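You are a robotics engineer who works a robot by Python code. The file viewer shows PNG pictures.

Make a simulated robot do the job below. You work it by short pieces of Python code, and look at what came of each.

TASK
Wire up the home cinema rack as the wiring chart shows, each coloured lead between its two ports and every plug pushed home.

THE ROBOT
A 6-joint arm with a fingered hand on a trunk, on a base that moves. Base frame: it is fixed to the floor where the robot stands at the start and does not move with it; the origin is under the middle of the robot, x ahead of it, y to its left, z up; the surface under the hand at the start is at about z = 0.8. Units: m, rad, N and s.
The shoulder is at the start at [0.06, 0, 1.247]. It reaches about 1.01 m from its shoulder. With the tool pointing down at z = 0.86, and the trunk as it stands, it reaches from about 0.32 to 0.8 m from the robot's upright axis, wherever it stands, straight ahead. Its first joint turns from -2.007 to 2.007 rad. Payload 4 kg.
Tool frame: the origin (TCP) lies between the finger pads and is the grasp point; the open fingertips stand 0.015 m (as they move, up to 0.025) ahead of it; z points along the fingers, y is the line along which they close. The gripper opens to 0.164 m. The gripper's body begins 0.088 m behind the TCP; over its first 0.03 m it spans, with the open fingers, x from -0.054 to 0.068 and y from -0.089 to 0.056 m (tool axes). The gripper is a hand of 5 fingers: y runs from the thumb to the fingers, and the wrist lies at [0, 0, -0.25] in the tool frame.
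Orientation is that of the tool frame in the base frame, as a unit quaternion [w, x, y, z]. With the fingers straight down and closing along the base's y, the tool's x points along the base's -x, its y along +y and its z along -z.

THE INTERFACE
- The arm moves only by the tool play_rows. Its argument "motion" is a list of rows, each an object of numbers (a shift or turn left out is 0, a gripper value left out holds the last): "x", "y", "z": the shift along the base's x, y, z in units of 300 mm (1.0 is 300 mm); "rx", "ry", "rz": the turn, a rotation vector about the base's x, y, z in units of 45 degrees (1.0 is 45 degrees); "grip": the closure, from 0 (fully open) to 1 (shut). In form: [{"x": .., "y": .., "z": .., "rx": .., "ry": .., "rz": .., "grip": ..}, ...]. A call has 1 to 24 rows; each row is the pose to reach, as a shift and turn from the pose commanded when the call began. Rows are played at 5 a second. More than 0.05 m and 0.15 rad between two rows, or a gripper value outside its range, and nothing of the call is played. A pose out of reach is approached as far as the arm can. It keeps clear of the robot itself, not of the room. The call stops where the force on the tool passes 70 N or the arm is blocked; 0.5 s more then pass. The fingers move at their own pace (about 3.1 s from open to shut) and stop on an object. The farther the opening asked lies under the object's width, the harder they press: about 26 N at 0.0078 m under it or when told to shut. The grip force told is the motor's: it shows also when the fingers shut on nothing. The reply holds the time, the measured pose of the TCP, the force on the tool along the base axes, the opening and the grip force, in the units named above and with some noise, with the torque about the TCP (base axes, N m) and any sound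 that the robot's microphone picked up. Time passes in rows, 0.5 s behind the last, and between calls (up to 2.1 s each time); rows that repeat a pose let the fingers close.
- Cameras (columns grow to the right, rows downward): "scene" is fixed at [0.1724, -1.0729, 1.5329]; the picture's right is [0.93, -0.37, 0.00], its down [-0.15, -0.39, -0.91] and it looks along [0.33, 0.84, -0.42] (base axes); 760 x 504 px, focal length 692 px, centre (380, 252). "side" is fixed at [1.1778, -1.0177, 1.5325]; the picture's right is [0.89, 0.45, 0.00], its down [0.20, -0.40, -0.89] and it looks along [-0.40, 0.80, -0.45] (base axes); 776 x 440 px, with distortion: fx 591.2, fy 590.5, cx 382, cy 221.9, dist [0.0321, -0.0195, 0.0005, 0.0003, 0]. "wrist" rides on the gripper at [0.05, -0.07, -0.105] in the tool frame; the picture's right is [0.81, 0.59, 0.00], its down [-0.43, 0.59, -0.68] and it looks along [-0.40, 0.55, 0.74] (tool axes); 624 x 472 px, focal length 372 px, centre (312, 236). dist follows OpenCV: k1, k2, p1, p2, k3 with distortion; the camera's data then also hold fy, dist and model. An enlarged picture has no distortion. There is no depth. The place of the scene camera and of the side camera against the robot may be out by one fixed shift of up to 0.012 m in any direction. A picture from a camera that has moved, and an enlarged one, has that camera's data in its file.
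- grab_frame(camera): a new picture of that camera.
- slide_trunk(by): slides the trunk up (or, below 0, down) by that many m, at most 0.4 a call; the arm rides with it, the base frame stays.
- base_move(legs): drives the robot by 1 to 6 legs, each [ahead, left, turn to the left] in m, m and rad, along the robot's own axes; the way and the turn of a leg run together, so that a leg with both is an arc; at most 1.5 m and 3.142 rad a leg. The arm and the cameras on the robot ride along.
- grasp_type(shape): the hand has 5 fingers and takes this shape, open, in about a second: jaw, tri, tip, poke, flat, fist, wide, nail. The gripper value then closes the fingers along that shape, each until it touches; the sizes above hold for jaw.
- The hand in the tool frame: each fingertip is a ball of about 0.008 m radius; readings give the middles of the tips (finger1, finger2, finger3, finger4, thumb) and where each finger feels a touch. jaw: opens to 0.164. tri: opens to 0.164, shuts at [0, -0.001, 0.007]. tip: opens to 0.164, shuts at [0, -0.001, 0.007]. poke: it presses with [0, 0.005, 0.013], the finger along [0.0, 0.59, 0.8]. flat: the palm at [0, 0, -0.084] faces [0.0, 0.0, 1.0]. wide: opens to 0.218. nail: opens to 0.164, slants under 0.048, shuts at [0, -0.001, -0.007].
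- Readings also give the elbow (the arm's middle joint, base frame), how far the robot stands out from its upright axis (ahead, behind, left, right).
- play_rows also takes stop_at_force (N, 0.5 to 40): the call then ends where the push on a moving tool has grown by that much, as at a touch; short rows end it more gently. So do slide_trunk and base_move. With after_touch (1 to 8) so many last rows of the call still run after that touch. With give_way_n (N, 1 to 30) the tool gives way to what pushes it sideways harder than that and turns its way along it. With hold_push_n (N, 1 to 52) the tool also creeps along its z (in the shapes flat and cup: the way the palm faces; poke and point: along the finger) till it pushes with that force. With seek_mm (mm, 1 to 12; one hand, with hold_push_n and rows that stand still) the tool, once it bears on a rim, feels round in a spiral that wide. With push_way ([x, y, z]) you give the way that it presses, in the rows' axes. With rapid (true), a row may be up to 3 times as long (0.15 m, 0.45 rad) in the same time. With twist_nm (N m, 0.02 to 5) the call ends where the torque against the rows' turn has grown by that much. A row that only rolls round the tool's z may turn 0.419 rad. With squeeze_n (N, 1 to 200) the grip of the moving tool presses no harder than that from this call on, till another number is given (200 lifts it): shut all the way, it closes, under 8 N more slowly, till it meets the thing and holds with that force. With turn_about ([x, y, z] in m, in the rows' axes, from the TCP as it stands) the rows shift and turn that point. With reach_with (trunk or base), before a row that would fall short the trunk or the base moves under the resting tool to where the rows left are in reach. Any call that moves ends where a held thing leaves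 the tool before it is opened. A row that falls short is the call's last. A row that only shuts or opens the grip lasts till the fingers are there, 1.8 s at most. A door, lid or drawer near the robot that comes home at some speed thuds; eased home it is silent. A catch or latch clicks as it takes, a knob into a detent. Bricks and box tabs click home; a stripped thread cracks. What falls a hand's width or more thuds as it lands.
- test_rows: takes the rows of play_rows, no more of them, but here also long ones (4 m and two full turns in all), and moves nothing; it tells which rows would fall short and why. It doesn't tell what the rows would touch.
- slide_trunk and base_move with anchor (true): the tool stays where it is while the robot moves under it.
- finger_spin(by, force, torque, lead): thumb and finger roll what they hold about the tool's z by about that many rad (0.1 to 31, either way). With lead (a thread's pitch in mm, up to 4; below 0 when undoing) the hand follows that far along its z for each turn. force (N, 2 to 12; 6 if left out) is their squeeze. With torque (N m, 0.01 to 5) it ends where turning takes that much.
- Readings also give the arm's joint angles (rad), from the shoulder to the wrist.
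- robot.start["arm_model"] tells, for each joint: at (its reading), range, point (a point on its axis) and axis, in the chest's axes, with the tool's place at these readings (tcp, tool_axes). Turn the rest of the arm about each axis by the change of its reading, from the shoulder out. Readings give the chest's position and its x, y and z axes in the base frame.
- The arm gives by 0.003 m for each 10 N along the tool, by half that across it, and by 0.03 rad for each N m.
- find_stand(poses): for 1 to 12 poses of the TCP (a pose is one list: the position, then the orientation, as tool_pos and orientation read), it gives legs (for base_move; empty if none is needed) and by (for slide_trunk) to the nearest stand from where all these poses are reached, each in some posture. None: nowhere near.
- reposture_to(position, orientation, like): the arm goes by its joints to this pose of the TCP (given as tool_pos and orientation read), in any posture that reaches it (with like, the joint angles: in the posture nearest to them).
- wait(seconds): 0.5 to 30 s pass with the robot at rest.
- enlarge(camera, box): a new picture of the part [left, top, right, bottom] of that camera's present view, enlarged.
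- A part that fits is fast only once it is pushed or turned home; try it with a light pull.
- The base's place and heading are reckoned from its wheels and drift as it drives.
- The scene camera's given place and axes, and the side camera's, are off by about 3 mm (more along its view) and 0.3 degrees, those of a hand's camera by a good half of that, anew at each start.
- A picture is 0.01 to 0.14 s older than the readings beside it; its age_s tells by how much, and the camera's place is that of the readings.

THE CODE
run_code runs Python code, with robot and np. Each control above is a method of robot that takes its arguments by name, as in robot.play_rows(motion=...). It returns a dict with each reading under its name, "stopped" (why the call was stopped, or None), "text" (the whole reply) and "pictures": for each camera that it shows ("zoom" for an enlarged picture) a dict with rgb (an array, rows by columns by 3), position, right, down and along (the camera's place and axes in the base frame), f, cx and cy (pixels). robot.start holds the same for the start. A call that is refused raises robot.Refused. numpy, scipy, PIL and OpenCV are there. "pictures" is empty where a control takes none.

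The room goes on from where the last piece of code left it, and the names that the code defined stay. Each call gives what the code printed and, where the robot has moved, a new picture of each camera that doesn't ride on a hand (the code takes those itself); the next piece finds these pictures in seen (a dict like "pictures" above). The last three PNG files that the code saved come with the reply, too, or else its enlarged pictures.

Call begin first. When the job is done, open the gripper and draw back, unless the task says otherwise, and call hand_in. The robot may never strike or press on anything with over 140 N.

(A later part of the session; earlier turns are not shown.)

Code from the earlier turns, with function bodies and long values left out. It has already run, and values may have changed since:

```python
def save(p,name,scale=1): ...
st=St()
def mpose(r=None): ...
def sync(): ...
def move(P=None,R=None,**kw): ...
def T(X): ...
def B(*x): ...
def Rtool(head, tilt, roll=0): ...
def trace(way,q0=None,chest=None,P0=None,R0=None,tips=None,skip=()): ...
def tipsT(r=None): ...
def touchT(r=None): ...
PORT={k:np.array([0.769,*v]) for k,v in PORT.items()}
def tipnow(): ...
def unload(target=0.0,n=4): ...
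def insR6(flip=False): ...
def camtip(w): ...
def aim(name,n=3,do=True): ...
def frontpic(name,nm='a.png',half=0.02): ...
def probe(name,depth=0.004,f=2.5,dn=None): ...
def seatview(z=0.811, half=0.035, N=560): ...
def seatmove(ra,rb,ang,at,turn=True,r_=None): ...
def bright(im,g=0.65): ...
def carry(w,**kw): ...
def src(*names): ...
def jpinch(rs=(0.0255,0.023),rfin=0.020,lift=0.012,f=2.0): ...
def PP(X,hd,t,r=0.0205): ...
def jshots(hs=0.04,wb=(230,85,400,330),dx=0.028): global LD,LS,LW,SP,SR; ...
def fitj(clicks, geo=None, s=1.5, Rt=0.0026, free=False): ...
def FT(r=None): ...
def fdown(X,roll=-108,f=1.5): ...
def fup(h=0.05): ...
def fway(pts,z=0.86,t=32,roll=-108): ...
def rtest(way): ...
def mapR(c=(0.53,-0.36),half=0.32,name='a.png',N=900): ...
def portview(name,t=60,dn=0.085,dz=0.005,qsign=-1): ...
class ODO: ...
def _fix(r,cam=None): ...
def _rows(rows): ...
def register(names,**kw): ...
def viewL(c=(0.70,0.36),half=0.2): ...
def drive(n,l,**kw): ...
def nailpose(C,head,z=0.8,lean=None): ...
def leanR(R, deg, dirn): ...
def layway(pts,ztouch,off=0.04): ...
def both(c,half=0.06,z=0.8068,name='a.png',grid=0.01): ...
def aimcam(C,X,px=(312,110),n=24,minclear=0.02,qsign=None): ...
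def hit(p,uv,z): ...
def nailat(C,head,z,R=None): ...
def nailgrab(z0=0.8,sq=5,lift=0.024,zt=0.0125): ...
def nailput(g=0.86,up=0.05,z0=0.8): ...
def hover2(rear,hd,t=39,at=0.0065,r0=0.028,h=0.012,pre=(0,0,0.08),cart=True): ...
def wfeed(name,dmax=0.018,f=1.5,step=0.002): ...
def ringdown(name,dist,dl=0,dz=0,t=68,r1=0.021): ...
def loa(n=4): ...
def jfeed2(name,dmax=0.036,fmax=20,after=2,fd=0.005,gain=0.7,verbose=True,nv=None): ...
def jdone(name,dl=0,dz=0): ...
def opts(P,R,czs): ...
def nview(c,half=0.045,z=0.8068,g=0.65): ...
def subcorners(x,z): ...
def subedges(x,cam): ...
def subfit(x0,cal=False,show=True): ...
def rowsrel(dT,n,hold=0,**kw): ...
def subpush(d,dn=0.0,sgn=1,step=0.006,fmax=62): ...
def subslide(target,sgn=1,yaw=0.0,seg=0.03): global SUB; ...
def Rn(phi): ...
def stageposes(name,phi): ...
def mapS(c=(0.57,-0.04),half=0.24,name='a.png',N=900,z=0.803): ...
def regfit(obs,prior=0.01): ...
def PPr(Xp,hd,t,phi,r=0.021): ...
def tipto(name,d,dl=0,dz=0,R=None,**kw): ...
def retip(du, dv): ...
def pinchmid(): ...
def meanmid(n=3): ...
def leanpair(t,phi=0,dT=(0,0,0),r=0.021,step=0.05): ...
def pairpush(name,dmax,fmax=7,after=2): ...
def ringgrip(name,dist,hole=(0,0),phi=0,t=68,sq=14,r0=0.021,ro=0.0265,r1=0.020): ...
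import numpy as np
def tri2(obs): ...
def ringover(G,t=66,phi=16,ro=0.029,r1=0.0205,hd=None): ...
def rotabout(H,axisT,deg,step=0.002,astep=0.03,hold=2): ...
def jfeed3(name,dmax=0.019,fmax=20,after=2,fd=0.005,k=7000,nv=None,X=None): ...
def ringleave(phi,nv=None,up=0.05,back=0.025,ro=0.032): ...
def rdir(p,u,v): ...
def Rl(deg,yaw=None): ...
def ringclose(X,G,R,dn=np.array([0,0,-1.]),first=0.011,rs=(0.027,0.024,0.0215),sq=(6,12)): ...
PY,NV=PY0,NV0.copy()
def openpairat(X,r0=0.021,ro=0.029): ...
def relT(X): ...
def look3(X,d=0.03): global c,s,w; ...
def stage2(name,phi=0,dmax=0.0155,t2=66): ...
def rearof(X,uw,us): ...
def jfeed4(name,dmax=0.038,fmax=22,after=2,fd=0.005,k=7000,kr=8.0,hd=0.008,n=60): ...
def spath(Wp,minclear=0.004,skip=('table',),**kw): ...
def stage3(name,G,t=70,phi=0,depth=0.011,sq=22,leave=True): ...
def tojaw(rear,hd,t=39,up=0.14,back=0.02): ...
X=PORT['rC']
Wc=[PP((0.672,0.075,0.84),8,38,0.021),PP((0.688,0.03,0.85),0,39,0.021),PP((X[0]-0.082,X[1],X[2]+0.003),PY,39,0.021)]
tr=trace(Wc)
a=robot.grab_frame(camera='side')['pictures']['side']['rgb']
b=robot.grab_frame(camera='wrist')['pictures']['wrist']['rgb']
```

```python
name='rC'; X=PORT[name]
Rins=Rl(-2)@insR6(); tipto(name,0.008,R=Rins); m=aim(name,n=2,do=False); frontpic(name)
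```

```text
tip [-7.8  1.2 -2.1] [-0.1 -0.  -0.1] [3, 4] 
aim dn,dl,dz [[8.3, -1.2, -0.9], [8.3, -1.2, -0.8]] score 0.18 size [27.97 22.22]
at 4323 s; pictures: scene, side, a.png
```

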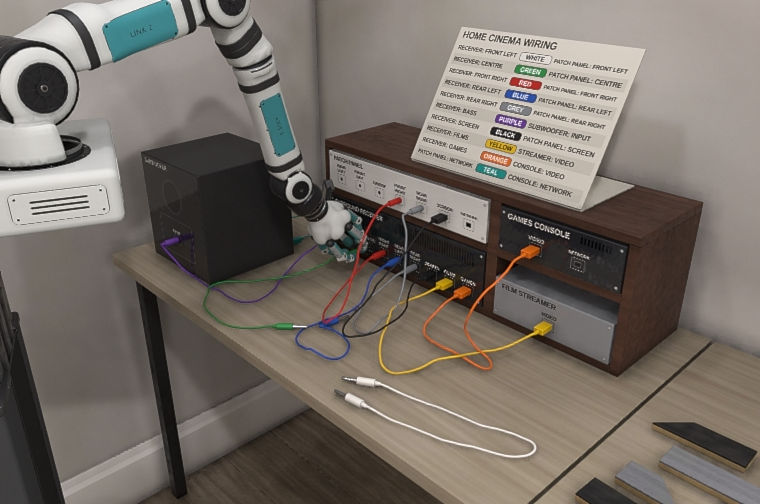

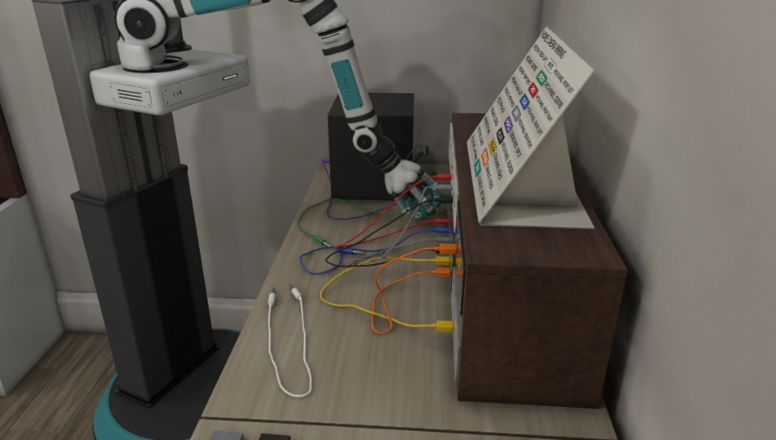

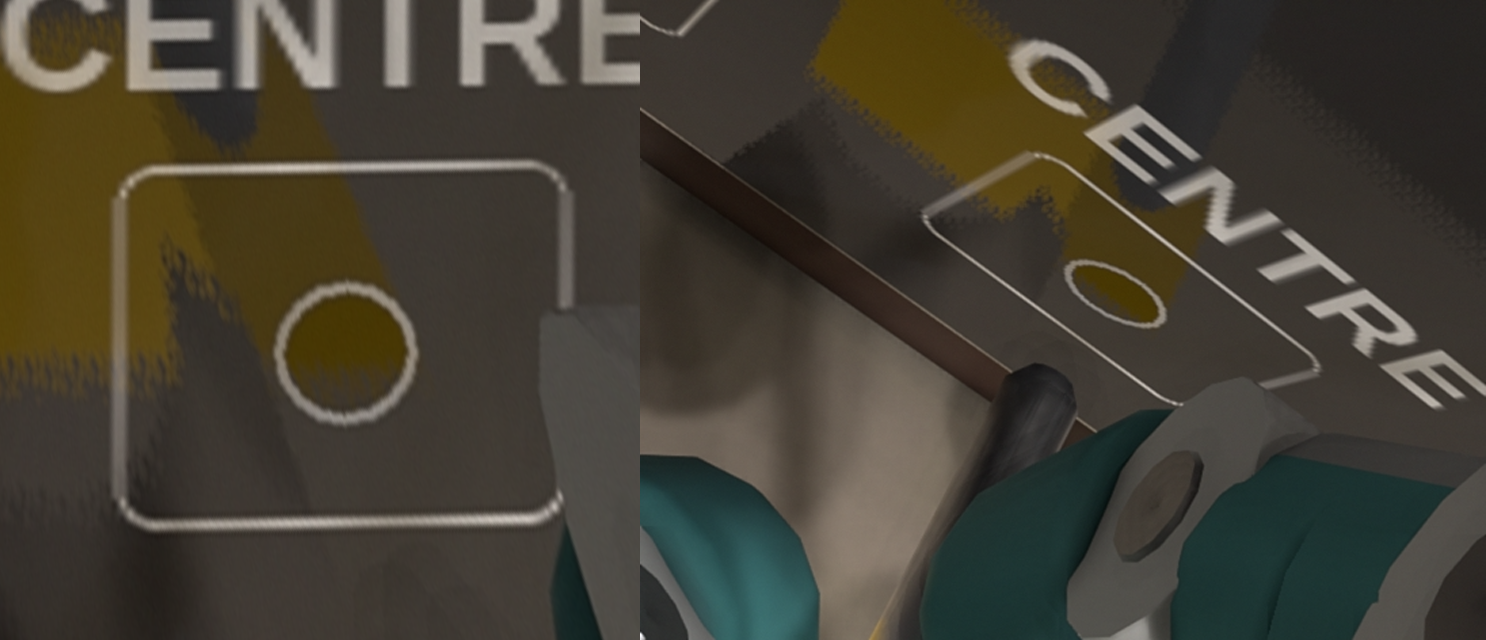

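```python
Xf,half,k,w_=st.fp
hl=Xf[1]+half-346/k; hz=Xf[2]+half-352/k; t=camtip(w_)
print((np.array([hl,hz])-X[1:])*1000,(t-X)*1000)
dl=hl-t[1]; dz=hz-t[2]; print(dl*1000,dz*1000)
print(T(mpose()[0]-st.P)*1000, (tipnow()-X)*1000, (T(st.P+st.R@st.tip)-X)*1000)
```

```text
[-1.6588 -2.0344] [-8.3072 -0.2822 -0.7062]
-1.376592280333426 -1.3282275095342078
[ 0.2915  1.0177 -1.9601] [-7.7605  1.1811 -2.0874] [-7.9999 -0.0377  0.    ]
at 4323 s; pictures: none, as the robot has not moved
```

```python
move(st.P+B(0,-0.0013,-0.0011),hold=2,quiet=True)
ok=probe(name,0.005,f=1.3)
if ok: wfeed(name,0.011)
frontpic(name)
```

```text
-3.0 [-0.5 -0.1  0.2] [] | -2.0 [-0.   0.3 -0.1] [] | -1.0 [-0.   0.1 -0.2] [] | -0.0 [-0.3 -0.1 -0.6] [] | 1.0 [-0.2 -0.  -0.1] [] | 2.0 [-0.6  0.1 -0.2] [] | 3.0 [ 0.   0.2 -0.1] [] | 4.0 [-0.1  0.1  0.1] [] | 5.0 [-0.3  0.1 -0.6] [] | free
6.4 [-0.0, 0.4, 0.2] [3, 4] | 6.6 [-0.2, -0.1, -0.2] [3, 4] | 9.5 [-0.2, 0.3, 0.2] [3, 4] | 10.1 [-0.5, 0.3, 0.5] [3, 4] | 10.5 [-2.2, -0.2, 0.3] [3, 4]
at 4336 s; pictures: scene, side, a.png
```

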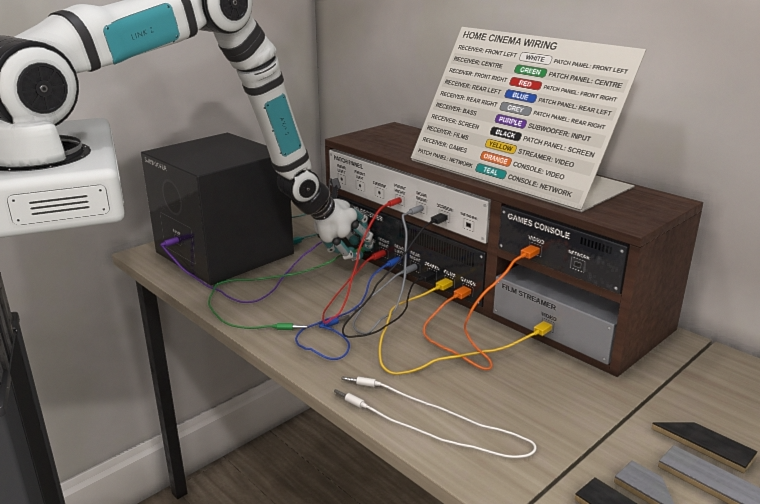

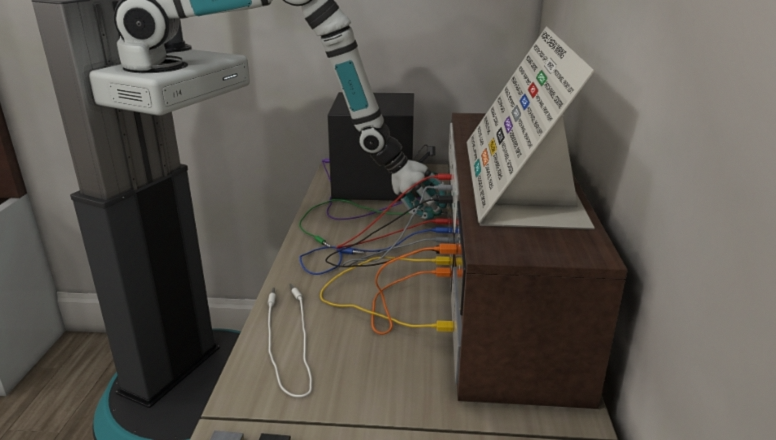

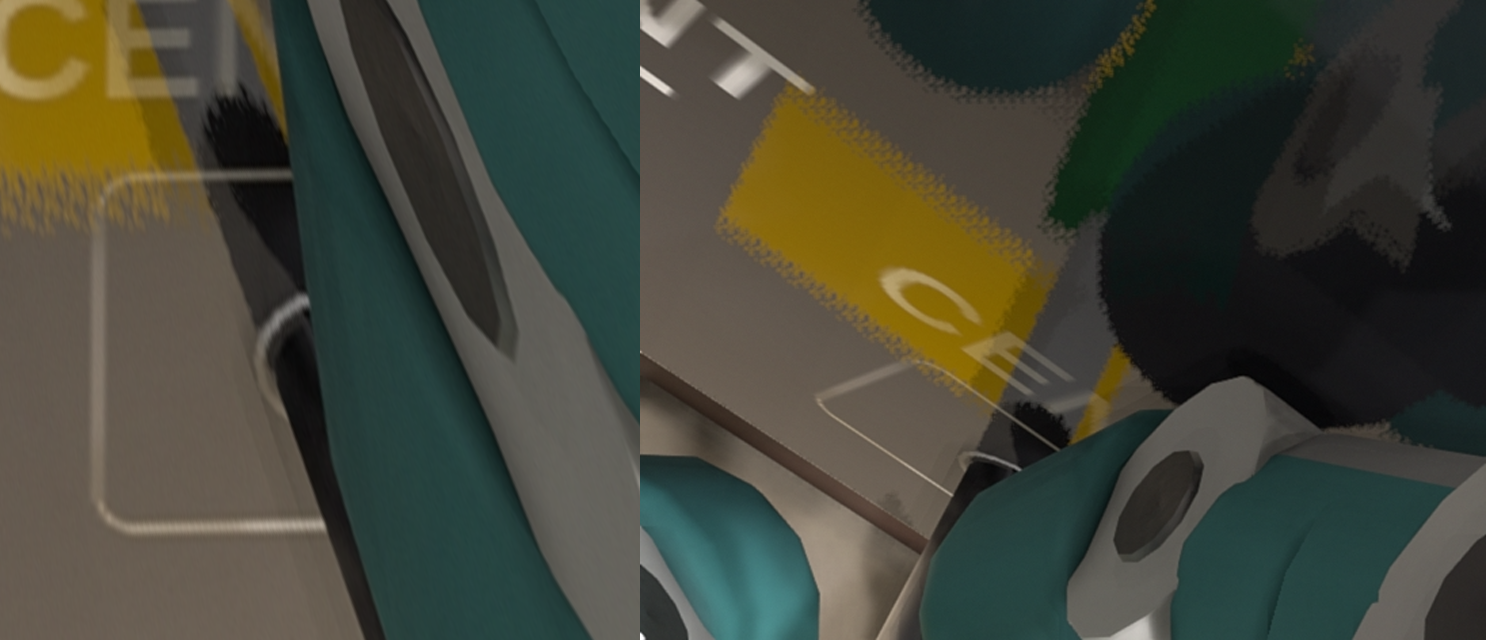

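```python
leanpair(46,0); leanpair(56,0); print(relT(X))
pairpush(name,0.0155,fmax=5); print(relT(X)); 
look3(X)
save(robot.grab_frame(camera='wrist')['pictures']['wrist']['rgb'],'c.png')
```

```text
0.88 {'rack': (0.008, 'knuckle'), 'pl_rFR': (0.016, 'tip')}
46 [-2.2 -0.4  0.9] {3: [0.7191, 0.0339, 0.8435], 4: [0.7194, 0.0472, 0.8441]} None
0.62 {'rack': (0.013, 'tip'), 'pl_rFR': (0.016, 'tip')}
56 [-2.4 -0.   0.2] {3: [0.722, 0.0326, 0.8433], 4: [0.7223, 0.0466, 0.8441]} None
{3: [-44.9, -8.3, -1.5], 4: [-44.6, 5.7, -0.7]}
12.1 [-4.3, 0.2, 0.4] [3, 4] | 12.0 [-4.6, -0.2, 1.2] [3, 4] | 10.9 [-6.5, 0.3, 0.9] [3, 4]
{3: [-46.0, -7.8, -1.7], 4: [-45.4, 6.4, -1.9]}
at 4341 s; pictures: scene, side, a.png, b.png, c.png
```

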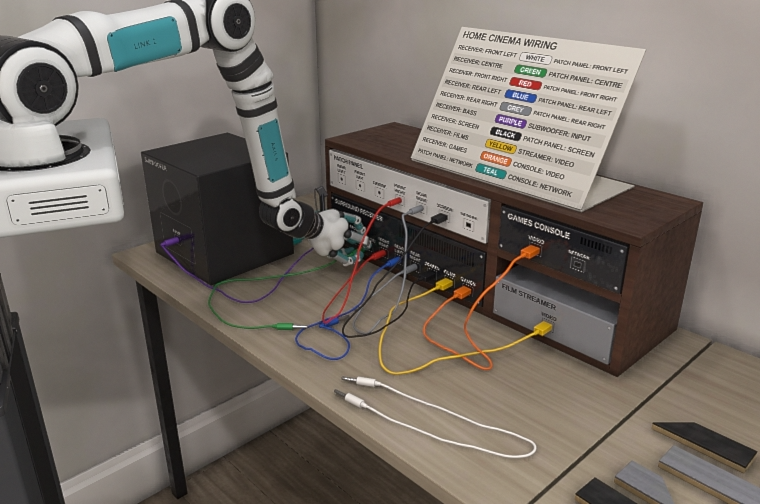

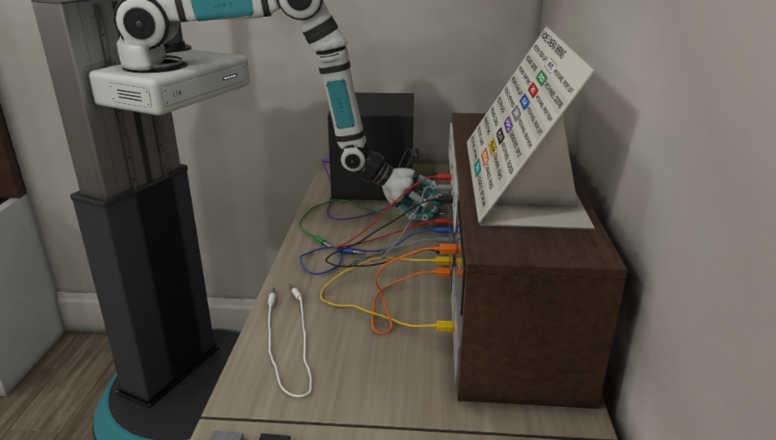

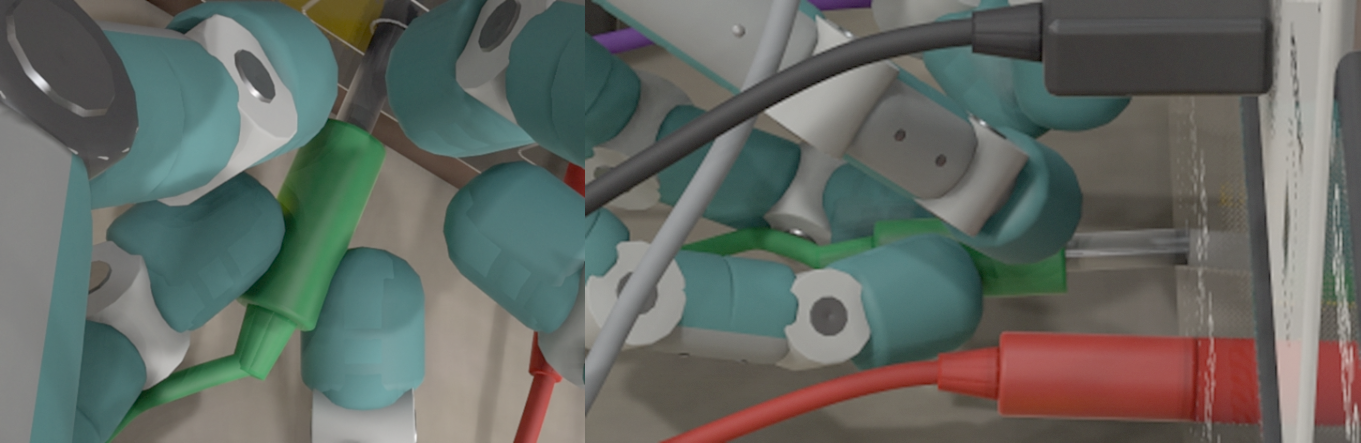

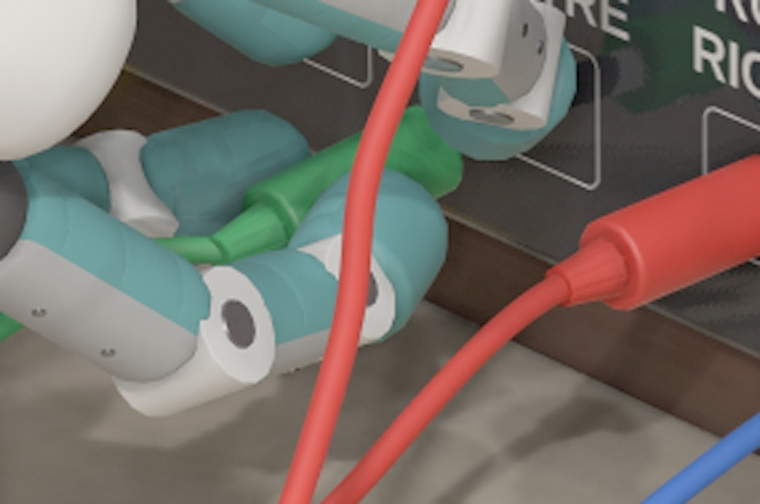

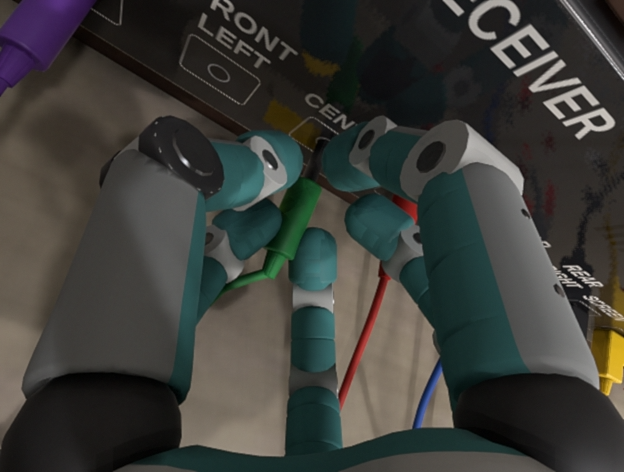

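```python
print(((tipsT()-X)*1000).round(1).tolist())
pairpush(name,0.0155,fmax=9); print(relT(X)); 
print(((tipsT()-X)*1000).round(1).tolist())
look3(X)
```

```text
[[-25.8, 0.4, 30.1], [-33.4, -20.5, 18.5], [-46.7, -12.9, -1.7], [-45.6, 11.7, -1.4], [-33.0, 19.4, 18.0]]
11.3 [-7.0, -0.0, 1.2] [3, 4] | 12.6 [-8.1, -0.4, 1.3] [3, 4] | 16.5 [-2.7, 0.2, 0.8] [3, 4]
{3: [-39.4, -8.1, -0.3], 4: [-38.4, 4.4, -1.1]}
[[-20.2, -1.0, 30.8], [-27.8, -21.8, 19.2], [-39.7, -12.3, 0.9], [-39.8, 8.1, 1.1], [-27.4, 18.1, 18.8]]
at 4343 s; pictures: scene, side, a.png, b.png
```

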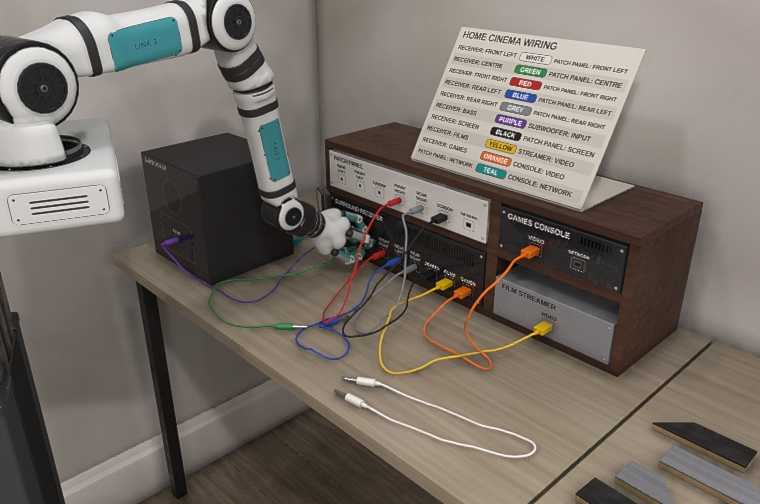

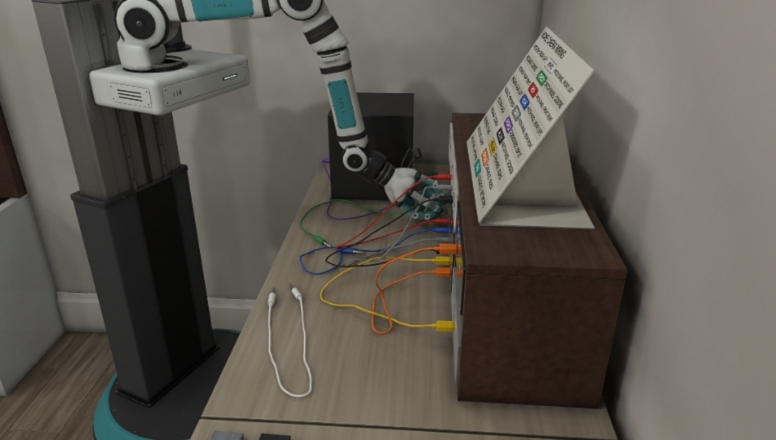

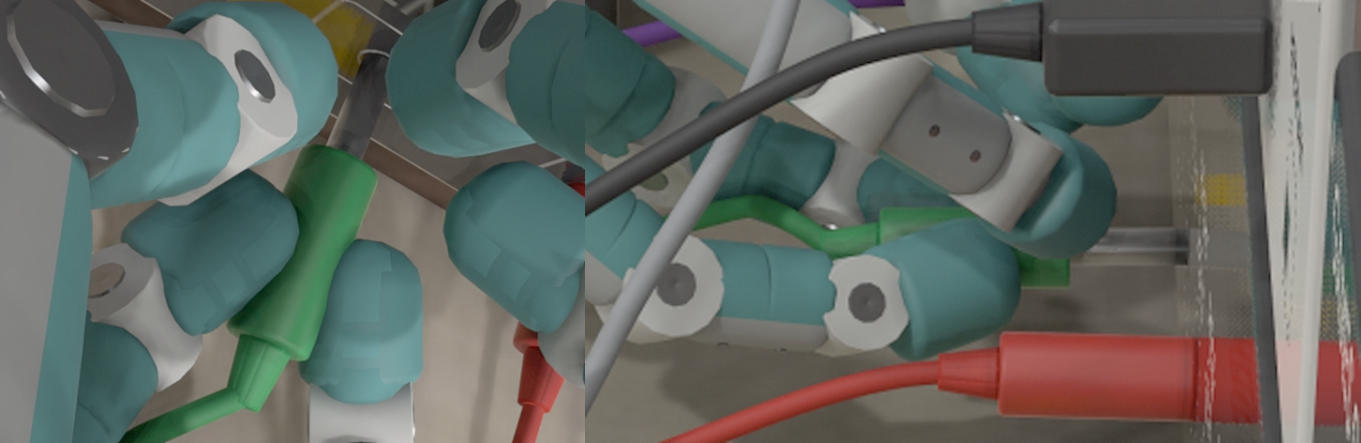

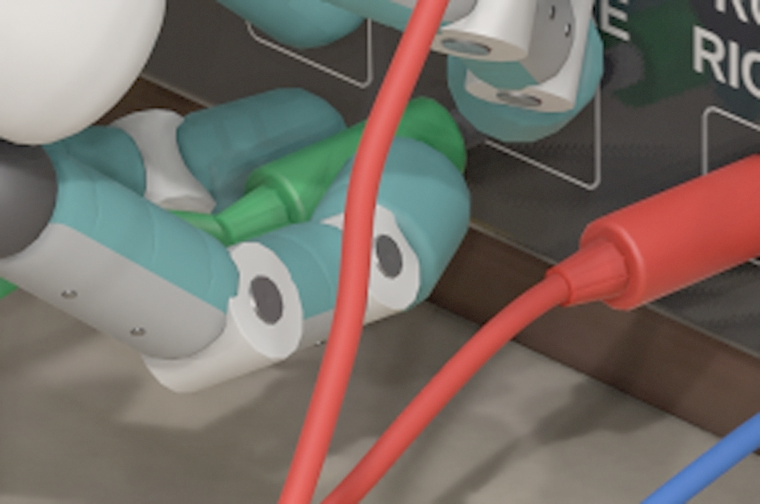

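```python
print(unload(-1.0).round(1)); print(relT(X))
leanpair(66,0); print(relT(X)); st.pc=np.mean([touchT()[k] for k in (3,4)],0)-X
look3(X)
```

```text
[ 0.   0.  -0.1]
{3: [-36.1, -8.3, 0.1], 4: [-36.7, 5.4, -0.8]}
0.4 {'rack': (0.012, 'tip'), 'pl_rFR': (0.016, 'knuckle')}
66 [-0.6 -0.2  0.5] {3: [0.7295, 0.034, 0.8432], 4: [0.7302, 0.0473, 0.8437]} None
{3: [-37.4, -6.9, -1.6], 4: [-36.7, 6.4, -1.1]}
at 4350 s; pictures: scene, side, a.png, b.png
```

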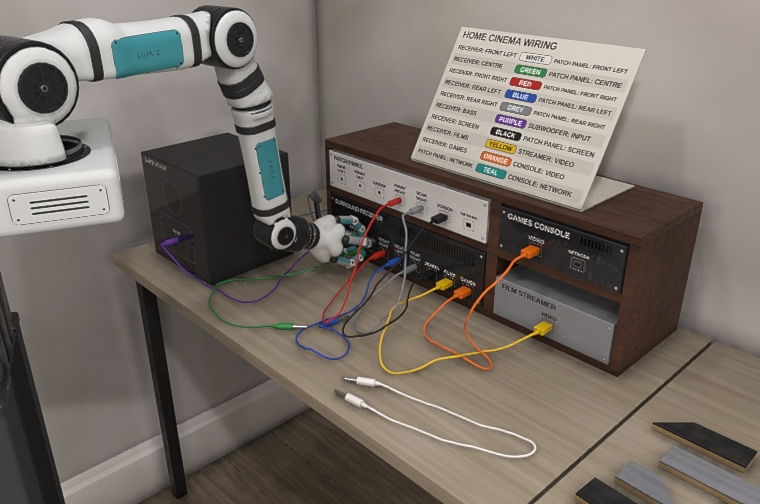

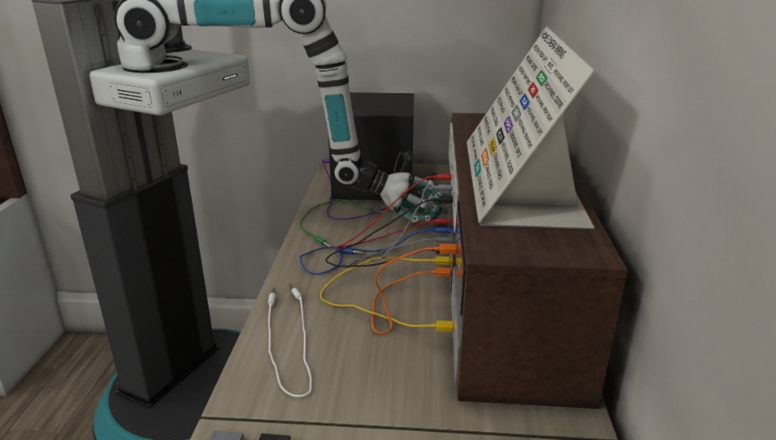

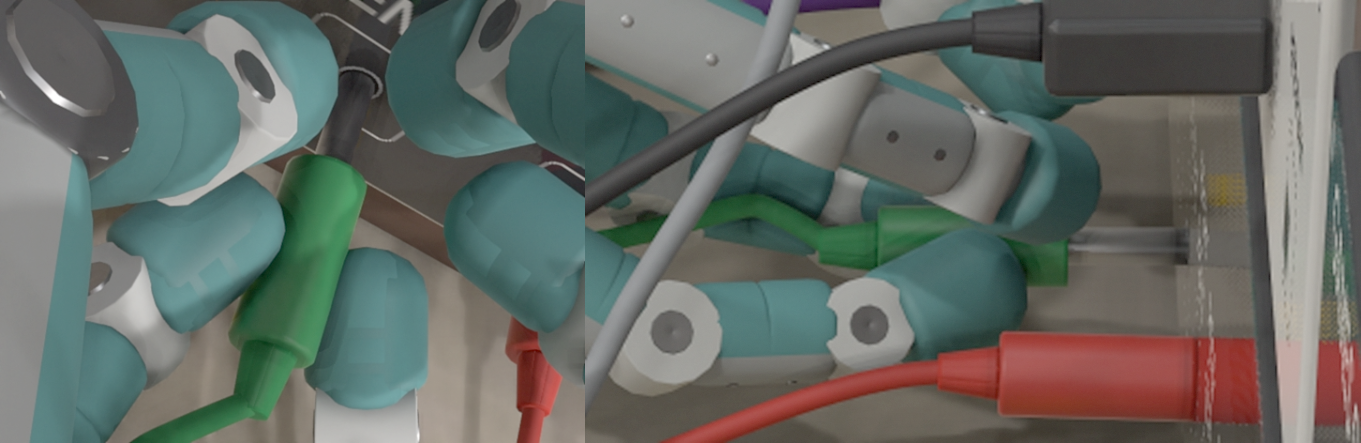

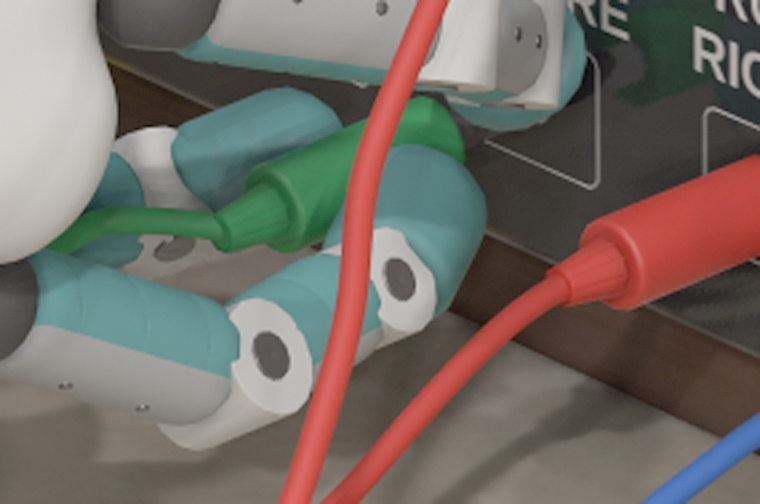

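```python
openpairat(X); look3(X); print(st.pc*1000)
```

```text
[-0.2 -0.2  0.3] [] |  [ 0.4 -0.1  0.2] [] |  [ 0.8  0.2 -0.3] [] | [[-17.3, -0.3, 48.8], [-24.9, -27.7, 31.5], [-36.8, -17.8, 0.1], [-37.6, 15.8, 1.3], [-24.6, 26.1, 30.5]]
[-37.0843  -0.2292  -1.3447]
at 4351 s; pictures: scene, side, a.png, b.png
```

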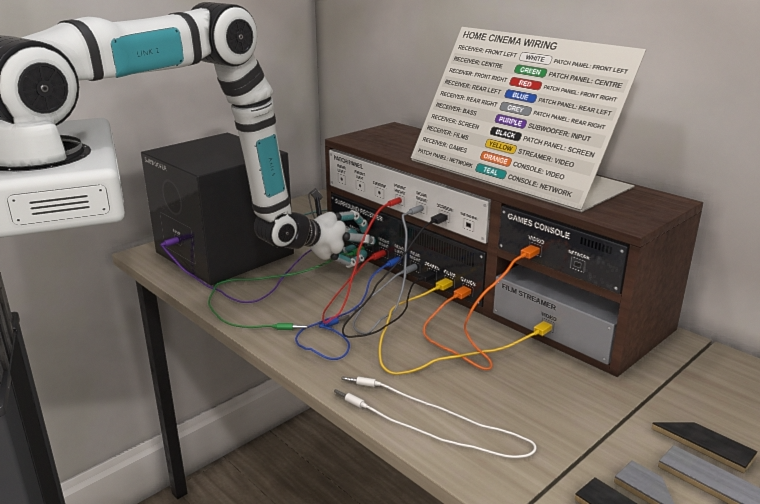

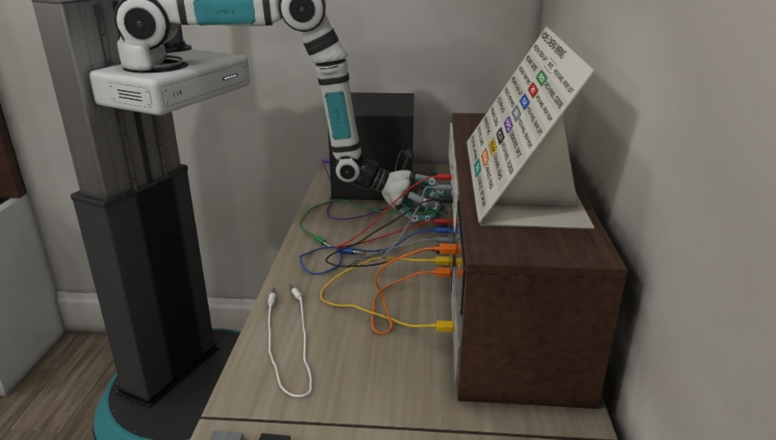

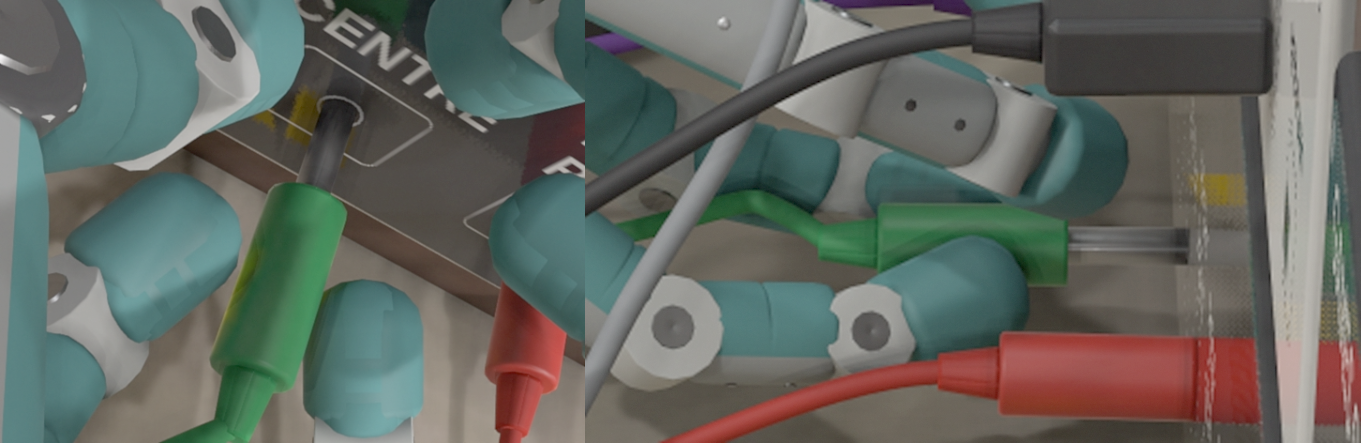

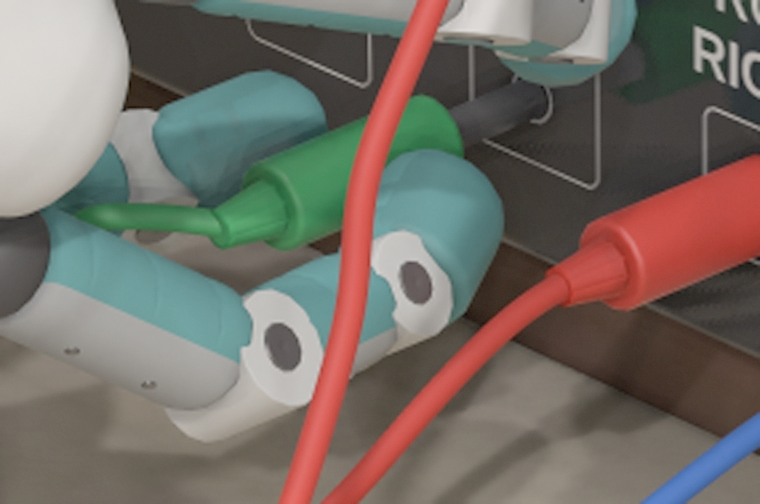

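```python
Xr=rearof(X,(252,372),(878,243))
Xf_=rearof(X,(309,203),(1068,245))
```

```text
rear [-51.7  -0.6  -1.9]
rear [-19.6  -0.7  -1. ]
at 4351 s; pictures: none, as the robot has not moved
```

```python
ok=stage3(name,[-0.040,-0.0006,-0.0016],t=65,phi=0,depth=0.0103); print(ok)
```

```text
0.4 {'rack': (0.014, 'tip'), 'pl_rFR': (0.004, 'knuckle')}
[-0.1  0.4  0.3] []
[-0.4 -0.1 -0. ] [] [[-43.1, -15.0, -13.6], [-42.2, 14.5, -12.7]]
[0.2 0.1 0. ] [] [[-41.9, -14.7, -15.0], [-42.2, 15.1, -15.7]]
[0.  0.  0.5] [] [[-47.2, -7.8, -14.1], [-47.2, 10.9, -14.0]]
off [-0.5 -1.5  1.1]
0.0065 6.4 [-0.7 -0.1  1.2] {1: [-30.5, 2.1, 5.5], 2: [-37.2, -6.9, 0.7], 3: [-44.7, -3.9, -7.3], 4: [-42.9, 5.3, -7.2], 5: [-37.9, 7.6, -0.4]}
0.0077 12.2 [-0.9 -0.8  3.7] {1: [-28.6, -0.7, 7.0], 2: [-36.7, -8.1, 2.3], 3: [-43.3, -5.2, -7.2], 4: [-41.5, 3.7, -5.5], 5: [-37.2, 5.4, 0.2]}
10.3 [-0.3, -0.1, 5.0] [0.0, -0.0] | 11.2 [0.1, 0.0, 4.3] [0.03, 0.01] | 11.2 [0.6, -0.4, 3.8] [0.01, 0.05] | 11.3 [-0.9, -0.9, 4.0] [0.02, -0.0] | 10.8 [0.0, -0.1, 2.9] [0.02, -0.03] | 10.9 [-0.8, -0.4, 3.3] [-0.01, 0.01] | 10.4 [-1.0, -0.1, 2.4] [-0.01, 0.01] | 10.7 [-1.6, -0.6, 2.4] [-0.01, -0.01] | 11.4 [-3.4, -0.6, 1.9] [0.0, -0.0] | 12.1 [-4.4, -0.5, 2.1] [-0.01, -0.03] | 12.1 [-4.3, -1.1, 1.9] [-0.03, 0.01] | 11.0 [-5.9, -0.3, 0.9] [-0.07, 0.01] | 13.2 [-6.8, -0.9, 1.9] [-0.05, 0.02] | 13.4 [-6.5, -1.0, 1.2] [-0.05, 0.04] | 16.6 [-6.9, -1.2, 0.7] [-0.1, 0.06] | 17.4 [-4.2, -1.1, 1.7] [0.02, 0.03] | 17.8 [-4.6, -0.9, 0.6] [-0.06, 0.02] | 18.0 [-4.4, -1.5, 0.5] [-0.05, -0.02] | 18.2 [-6.6, -1.2, 0.5] [-0.05, -0.01] | 20.0 [-7.6, -0.6, 1.2] [-0.09, -0.02] | 20.3 [-8.0, 0.4, 1.8] [-0.09, -0.03] | 21.0 [-8.9, -0.5, 2.7] [-0.01, -0.0] | 21.3 [-10.4, -0.3, 2.2] [0.01, -0.01] | 20.3 [-11.1, -0.9, 1.8] [-0.07,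 -0.02] | 20.5 [-11.9, -0.7, 1.6] [0.0, -0.02] | 24.3 [-9.3, -0.2, 0.4] [-0.06, -0.02] | 26.3 [-9.0, -0.8, 1.1] [-0.0, -0.02] | 26.9 [-8.8, -0.4, 0.0] [-0.02, -0.02] | 28.8 [-8.7, -1.1, 0.3] [-0.06, -0.02] | 28.4 [-9.0, -0.6, 1.1] [-0.02, -0.01] | 28.9 [-9.0, -0.3, 1.4] [0.01, -0.04] | 29.4 [-9.0, -1.1, 1.6] [-0.03, -0.03]['heard: snap'] | 30.9 [-9.0, -1.0, 1.7] [-0.02, 0.0] | 30.9 [-10.5, -2.0, 2.2] [-0.02, 0.02] snap tilt 69.9
{1: [-12.4, -0.5, 8.2], 2: [-16.2, -7.9, 3.7], 3: [-21.3, -4.5, -4.8], 4: [-21.0, 4.2, -3.3], 5: [-18.0, 6.2, 2.5]}
unloaded [-1.8 -1.3 -2.3]
[-0.8 -0.6 -0.5] []
[-0.   0.2  0. ] []
[ 0.  -0.1 -0.1] []
[-0.1 -0.1 -0.4] []
[-0.5  0.7  0.4] []
[-0.7  0.8  0.3] []
True
at 4400 s; pictures: scene, side, b.png
```

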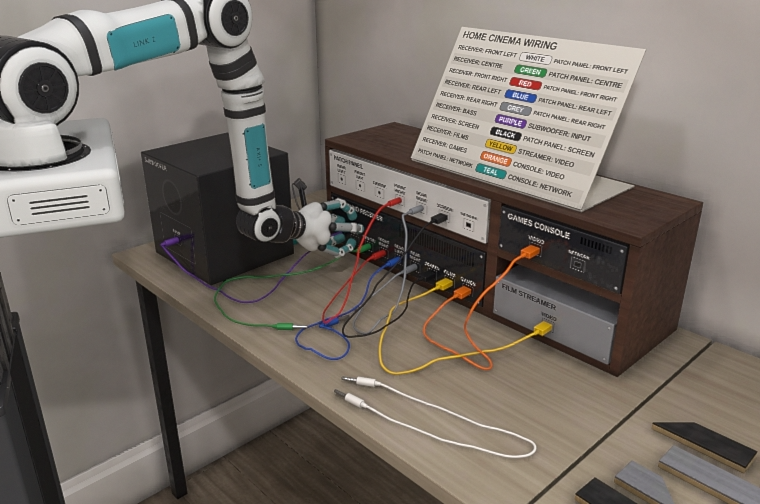

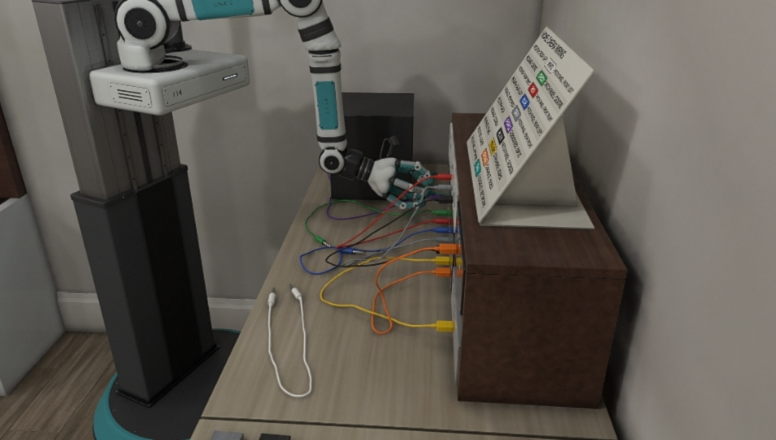

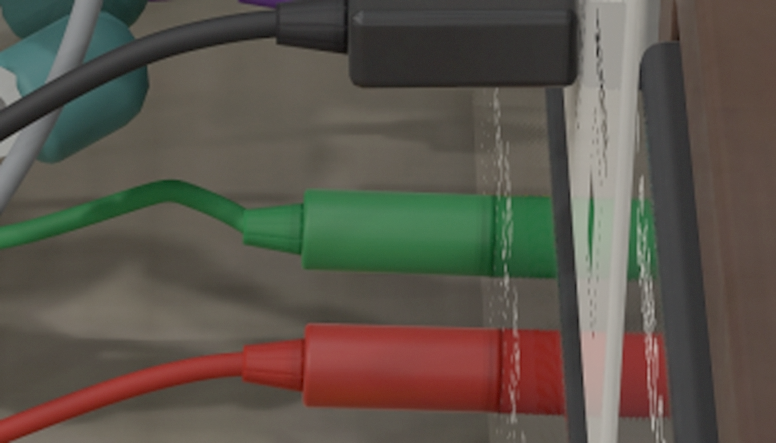

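```python
print(T(st.P),st.r['joint angles'])
spath([(st.P-NV*0.04+[0,0,0.03],st.R),(B(0.62,0.04,1.02),Rtool(0,50,-72))],step=0.015)
mapS((0.53,-0.03),0.22,'a.png')
both((0.45,-0.07),0.06,name='b.png')
```

```text
[0.6984 0.0396 0.91  ] [-0.531, 1.297, 0.0, 1.796, 0.14, -1.173, 1.883]
[-1.2  0.   0.3] []  | [ 0.5  0.4 -0.6] []  |
at 4403 s; pictures: scene, side, a.png, b.png
```

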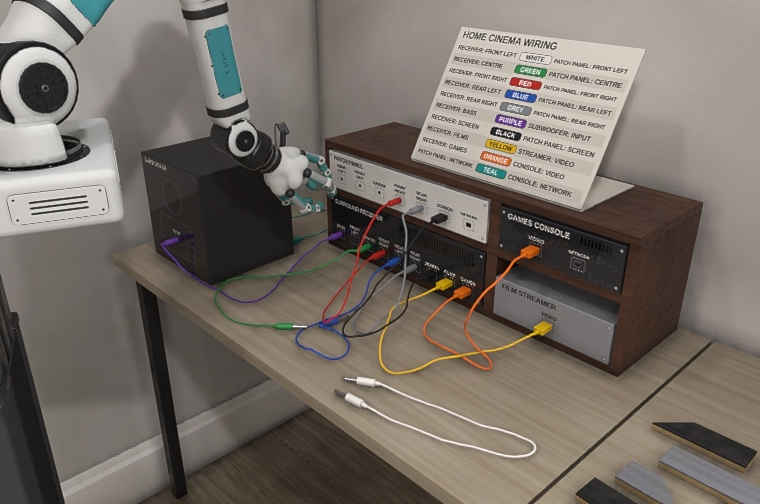

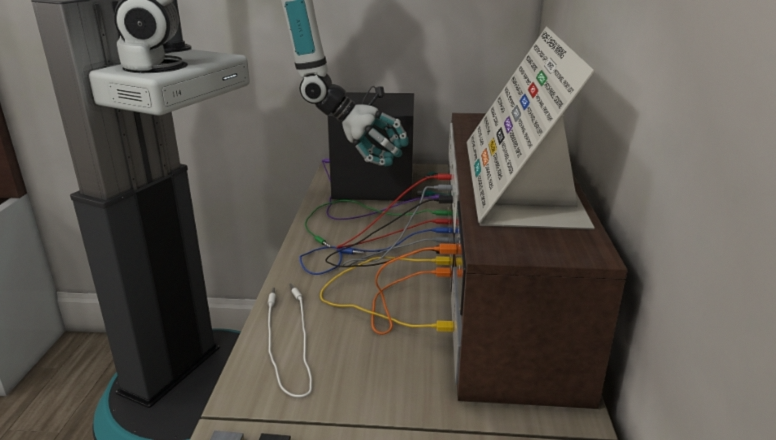

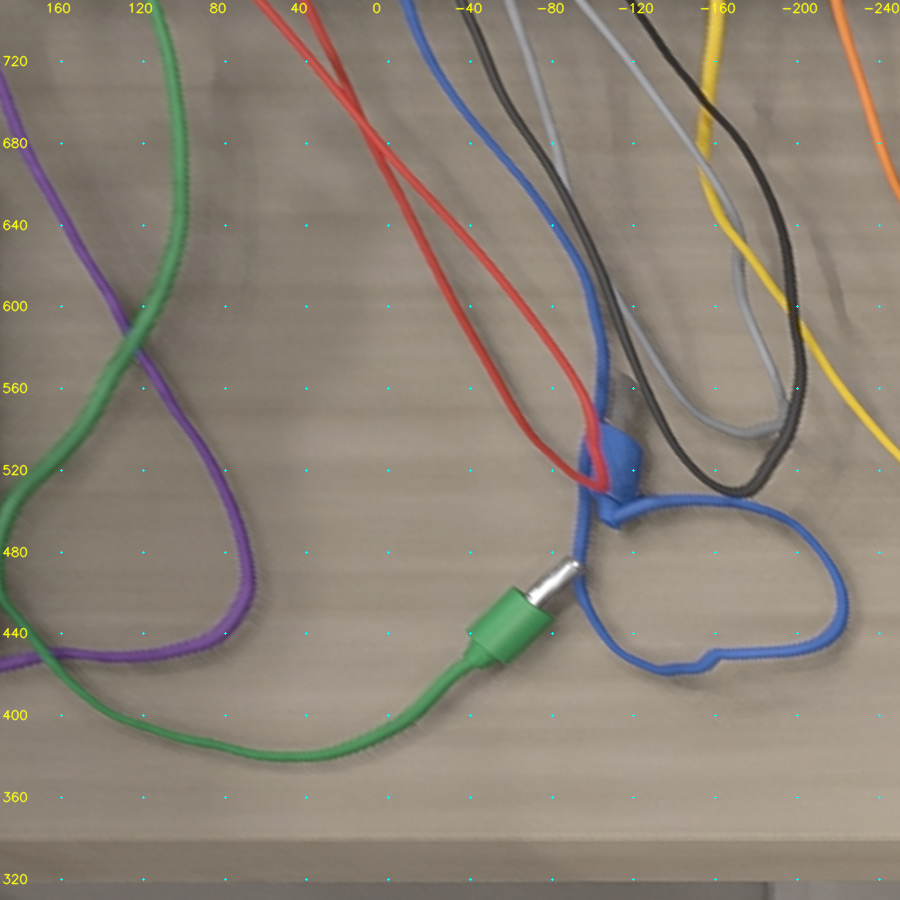

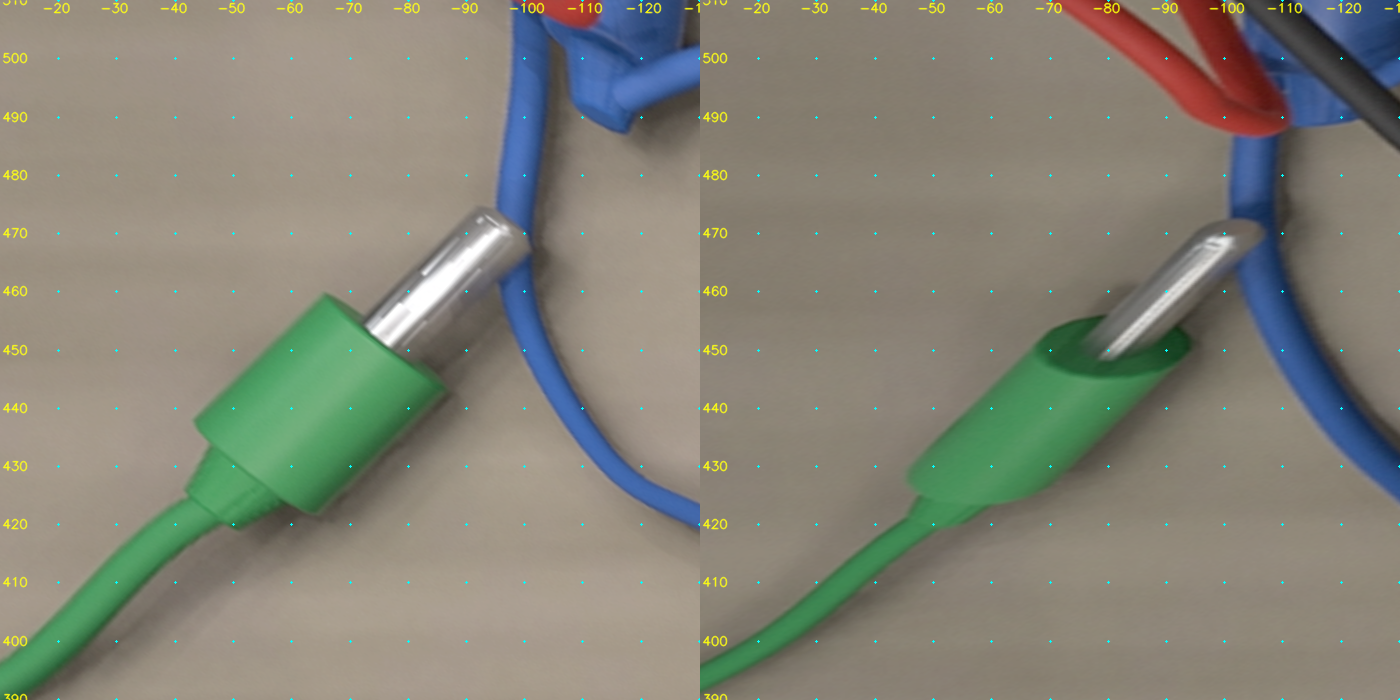

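```python
tojaw((0.430,-0.055),-46)
```

```text
[ 0.435  -0.057   0.8194] [-0.621, 1.189, 0.0, 2.196, 0.831, -0.831, 2.178]
at 4407 s; pictures: scene, side, a.png
```

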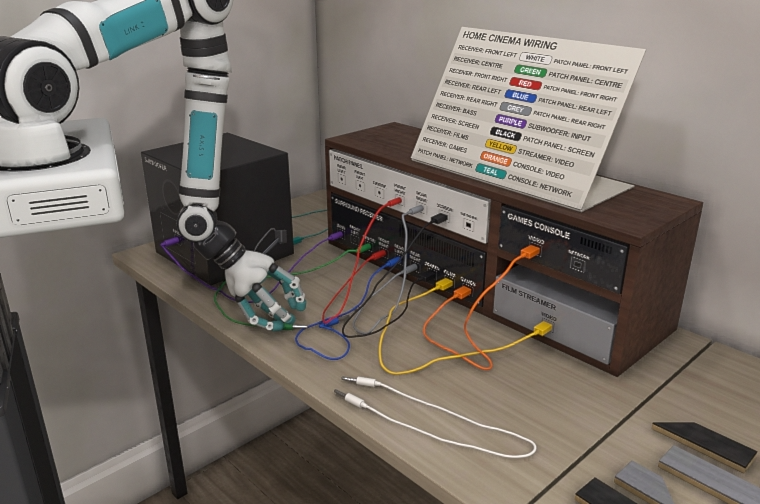

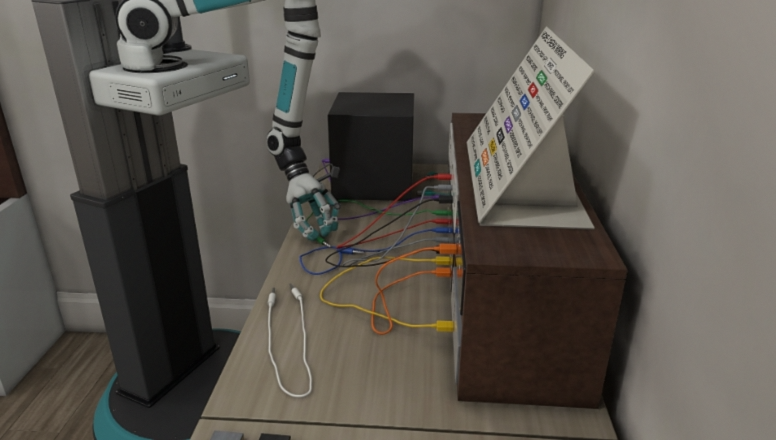

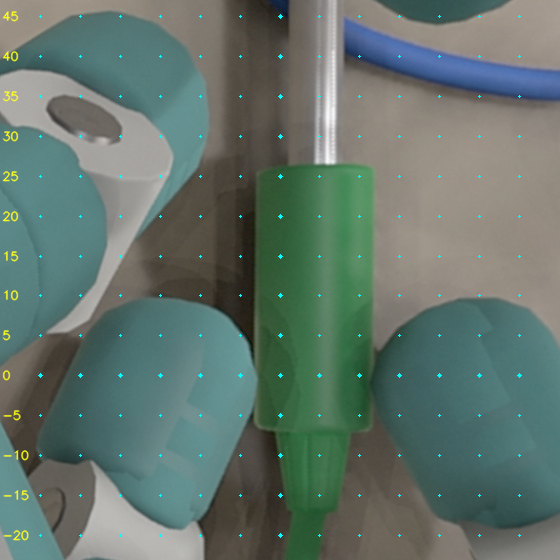

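```python
seatmove(-0.006,-0.0043,-0.3,0.0065)
jpinch(rs=(0.0255,),rfin=0.021,lift=0.008)
save(bright(seatview(0.815)),'a.png')
```

```text
[0.1 0.2 2.1] [0.8097 0.8097] {3: [0.4182, -0.0699, 0.8002], 4: [0.4409, -0.0479, 0.801]}
0.0255 [ 0.  -0.9  4.8] [0.8078 0.8064] {3: [0.4201, -0.0709, 0.7988], 4: [0.4419, -0.0503, 0.7989]}
lift {3: [0.4304, -0.0699, 0.8168], 4: [0.4401, -0.0603, 0.8162]} [[20.0, -5.7, 5.6], [11.7, 16.6, 6.6], [-12.1, 17.6, 7.0], [-19.4, -7.1, 7.2], [-0.4, -21.2, 6.9]]
at 4421 s; pictures: scene, side, a.png
```

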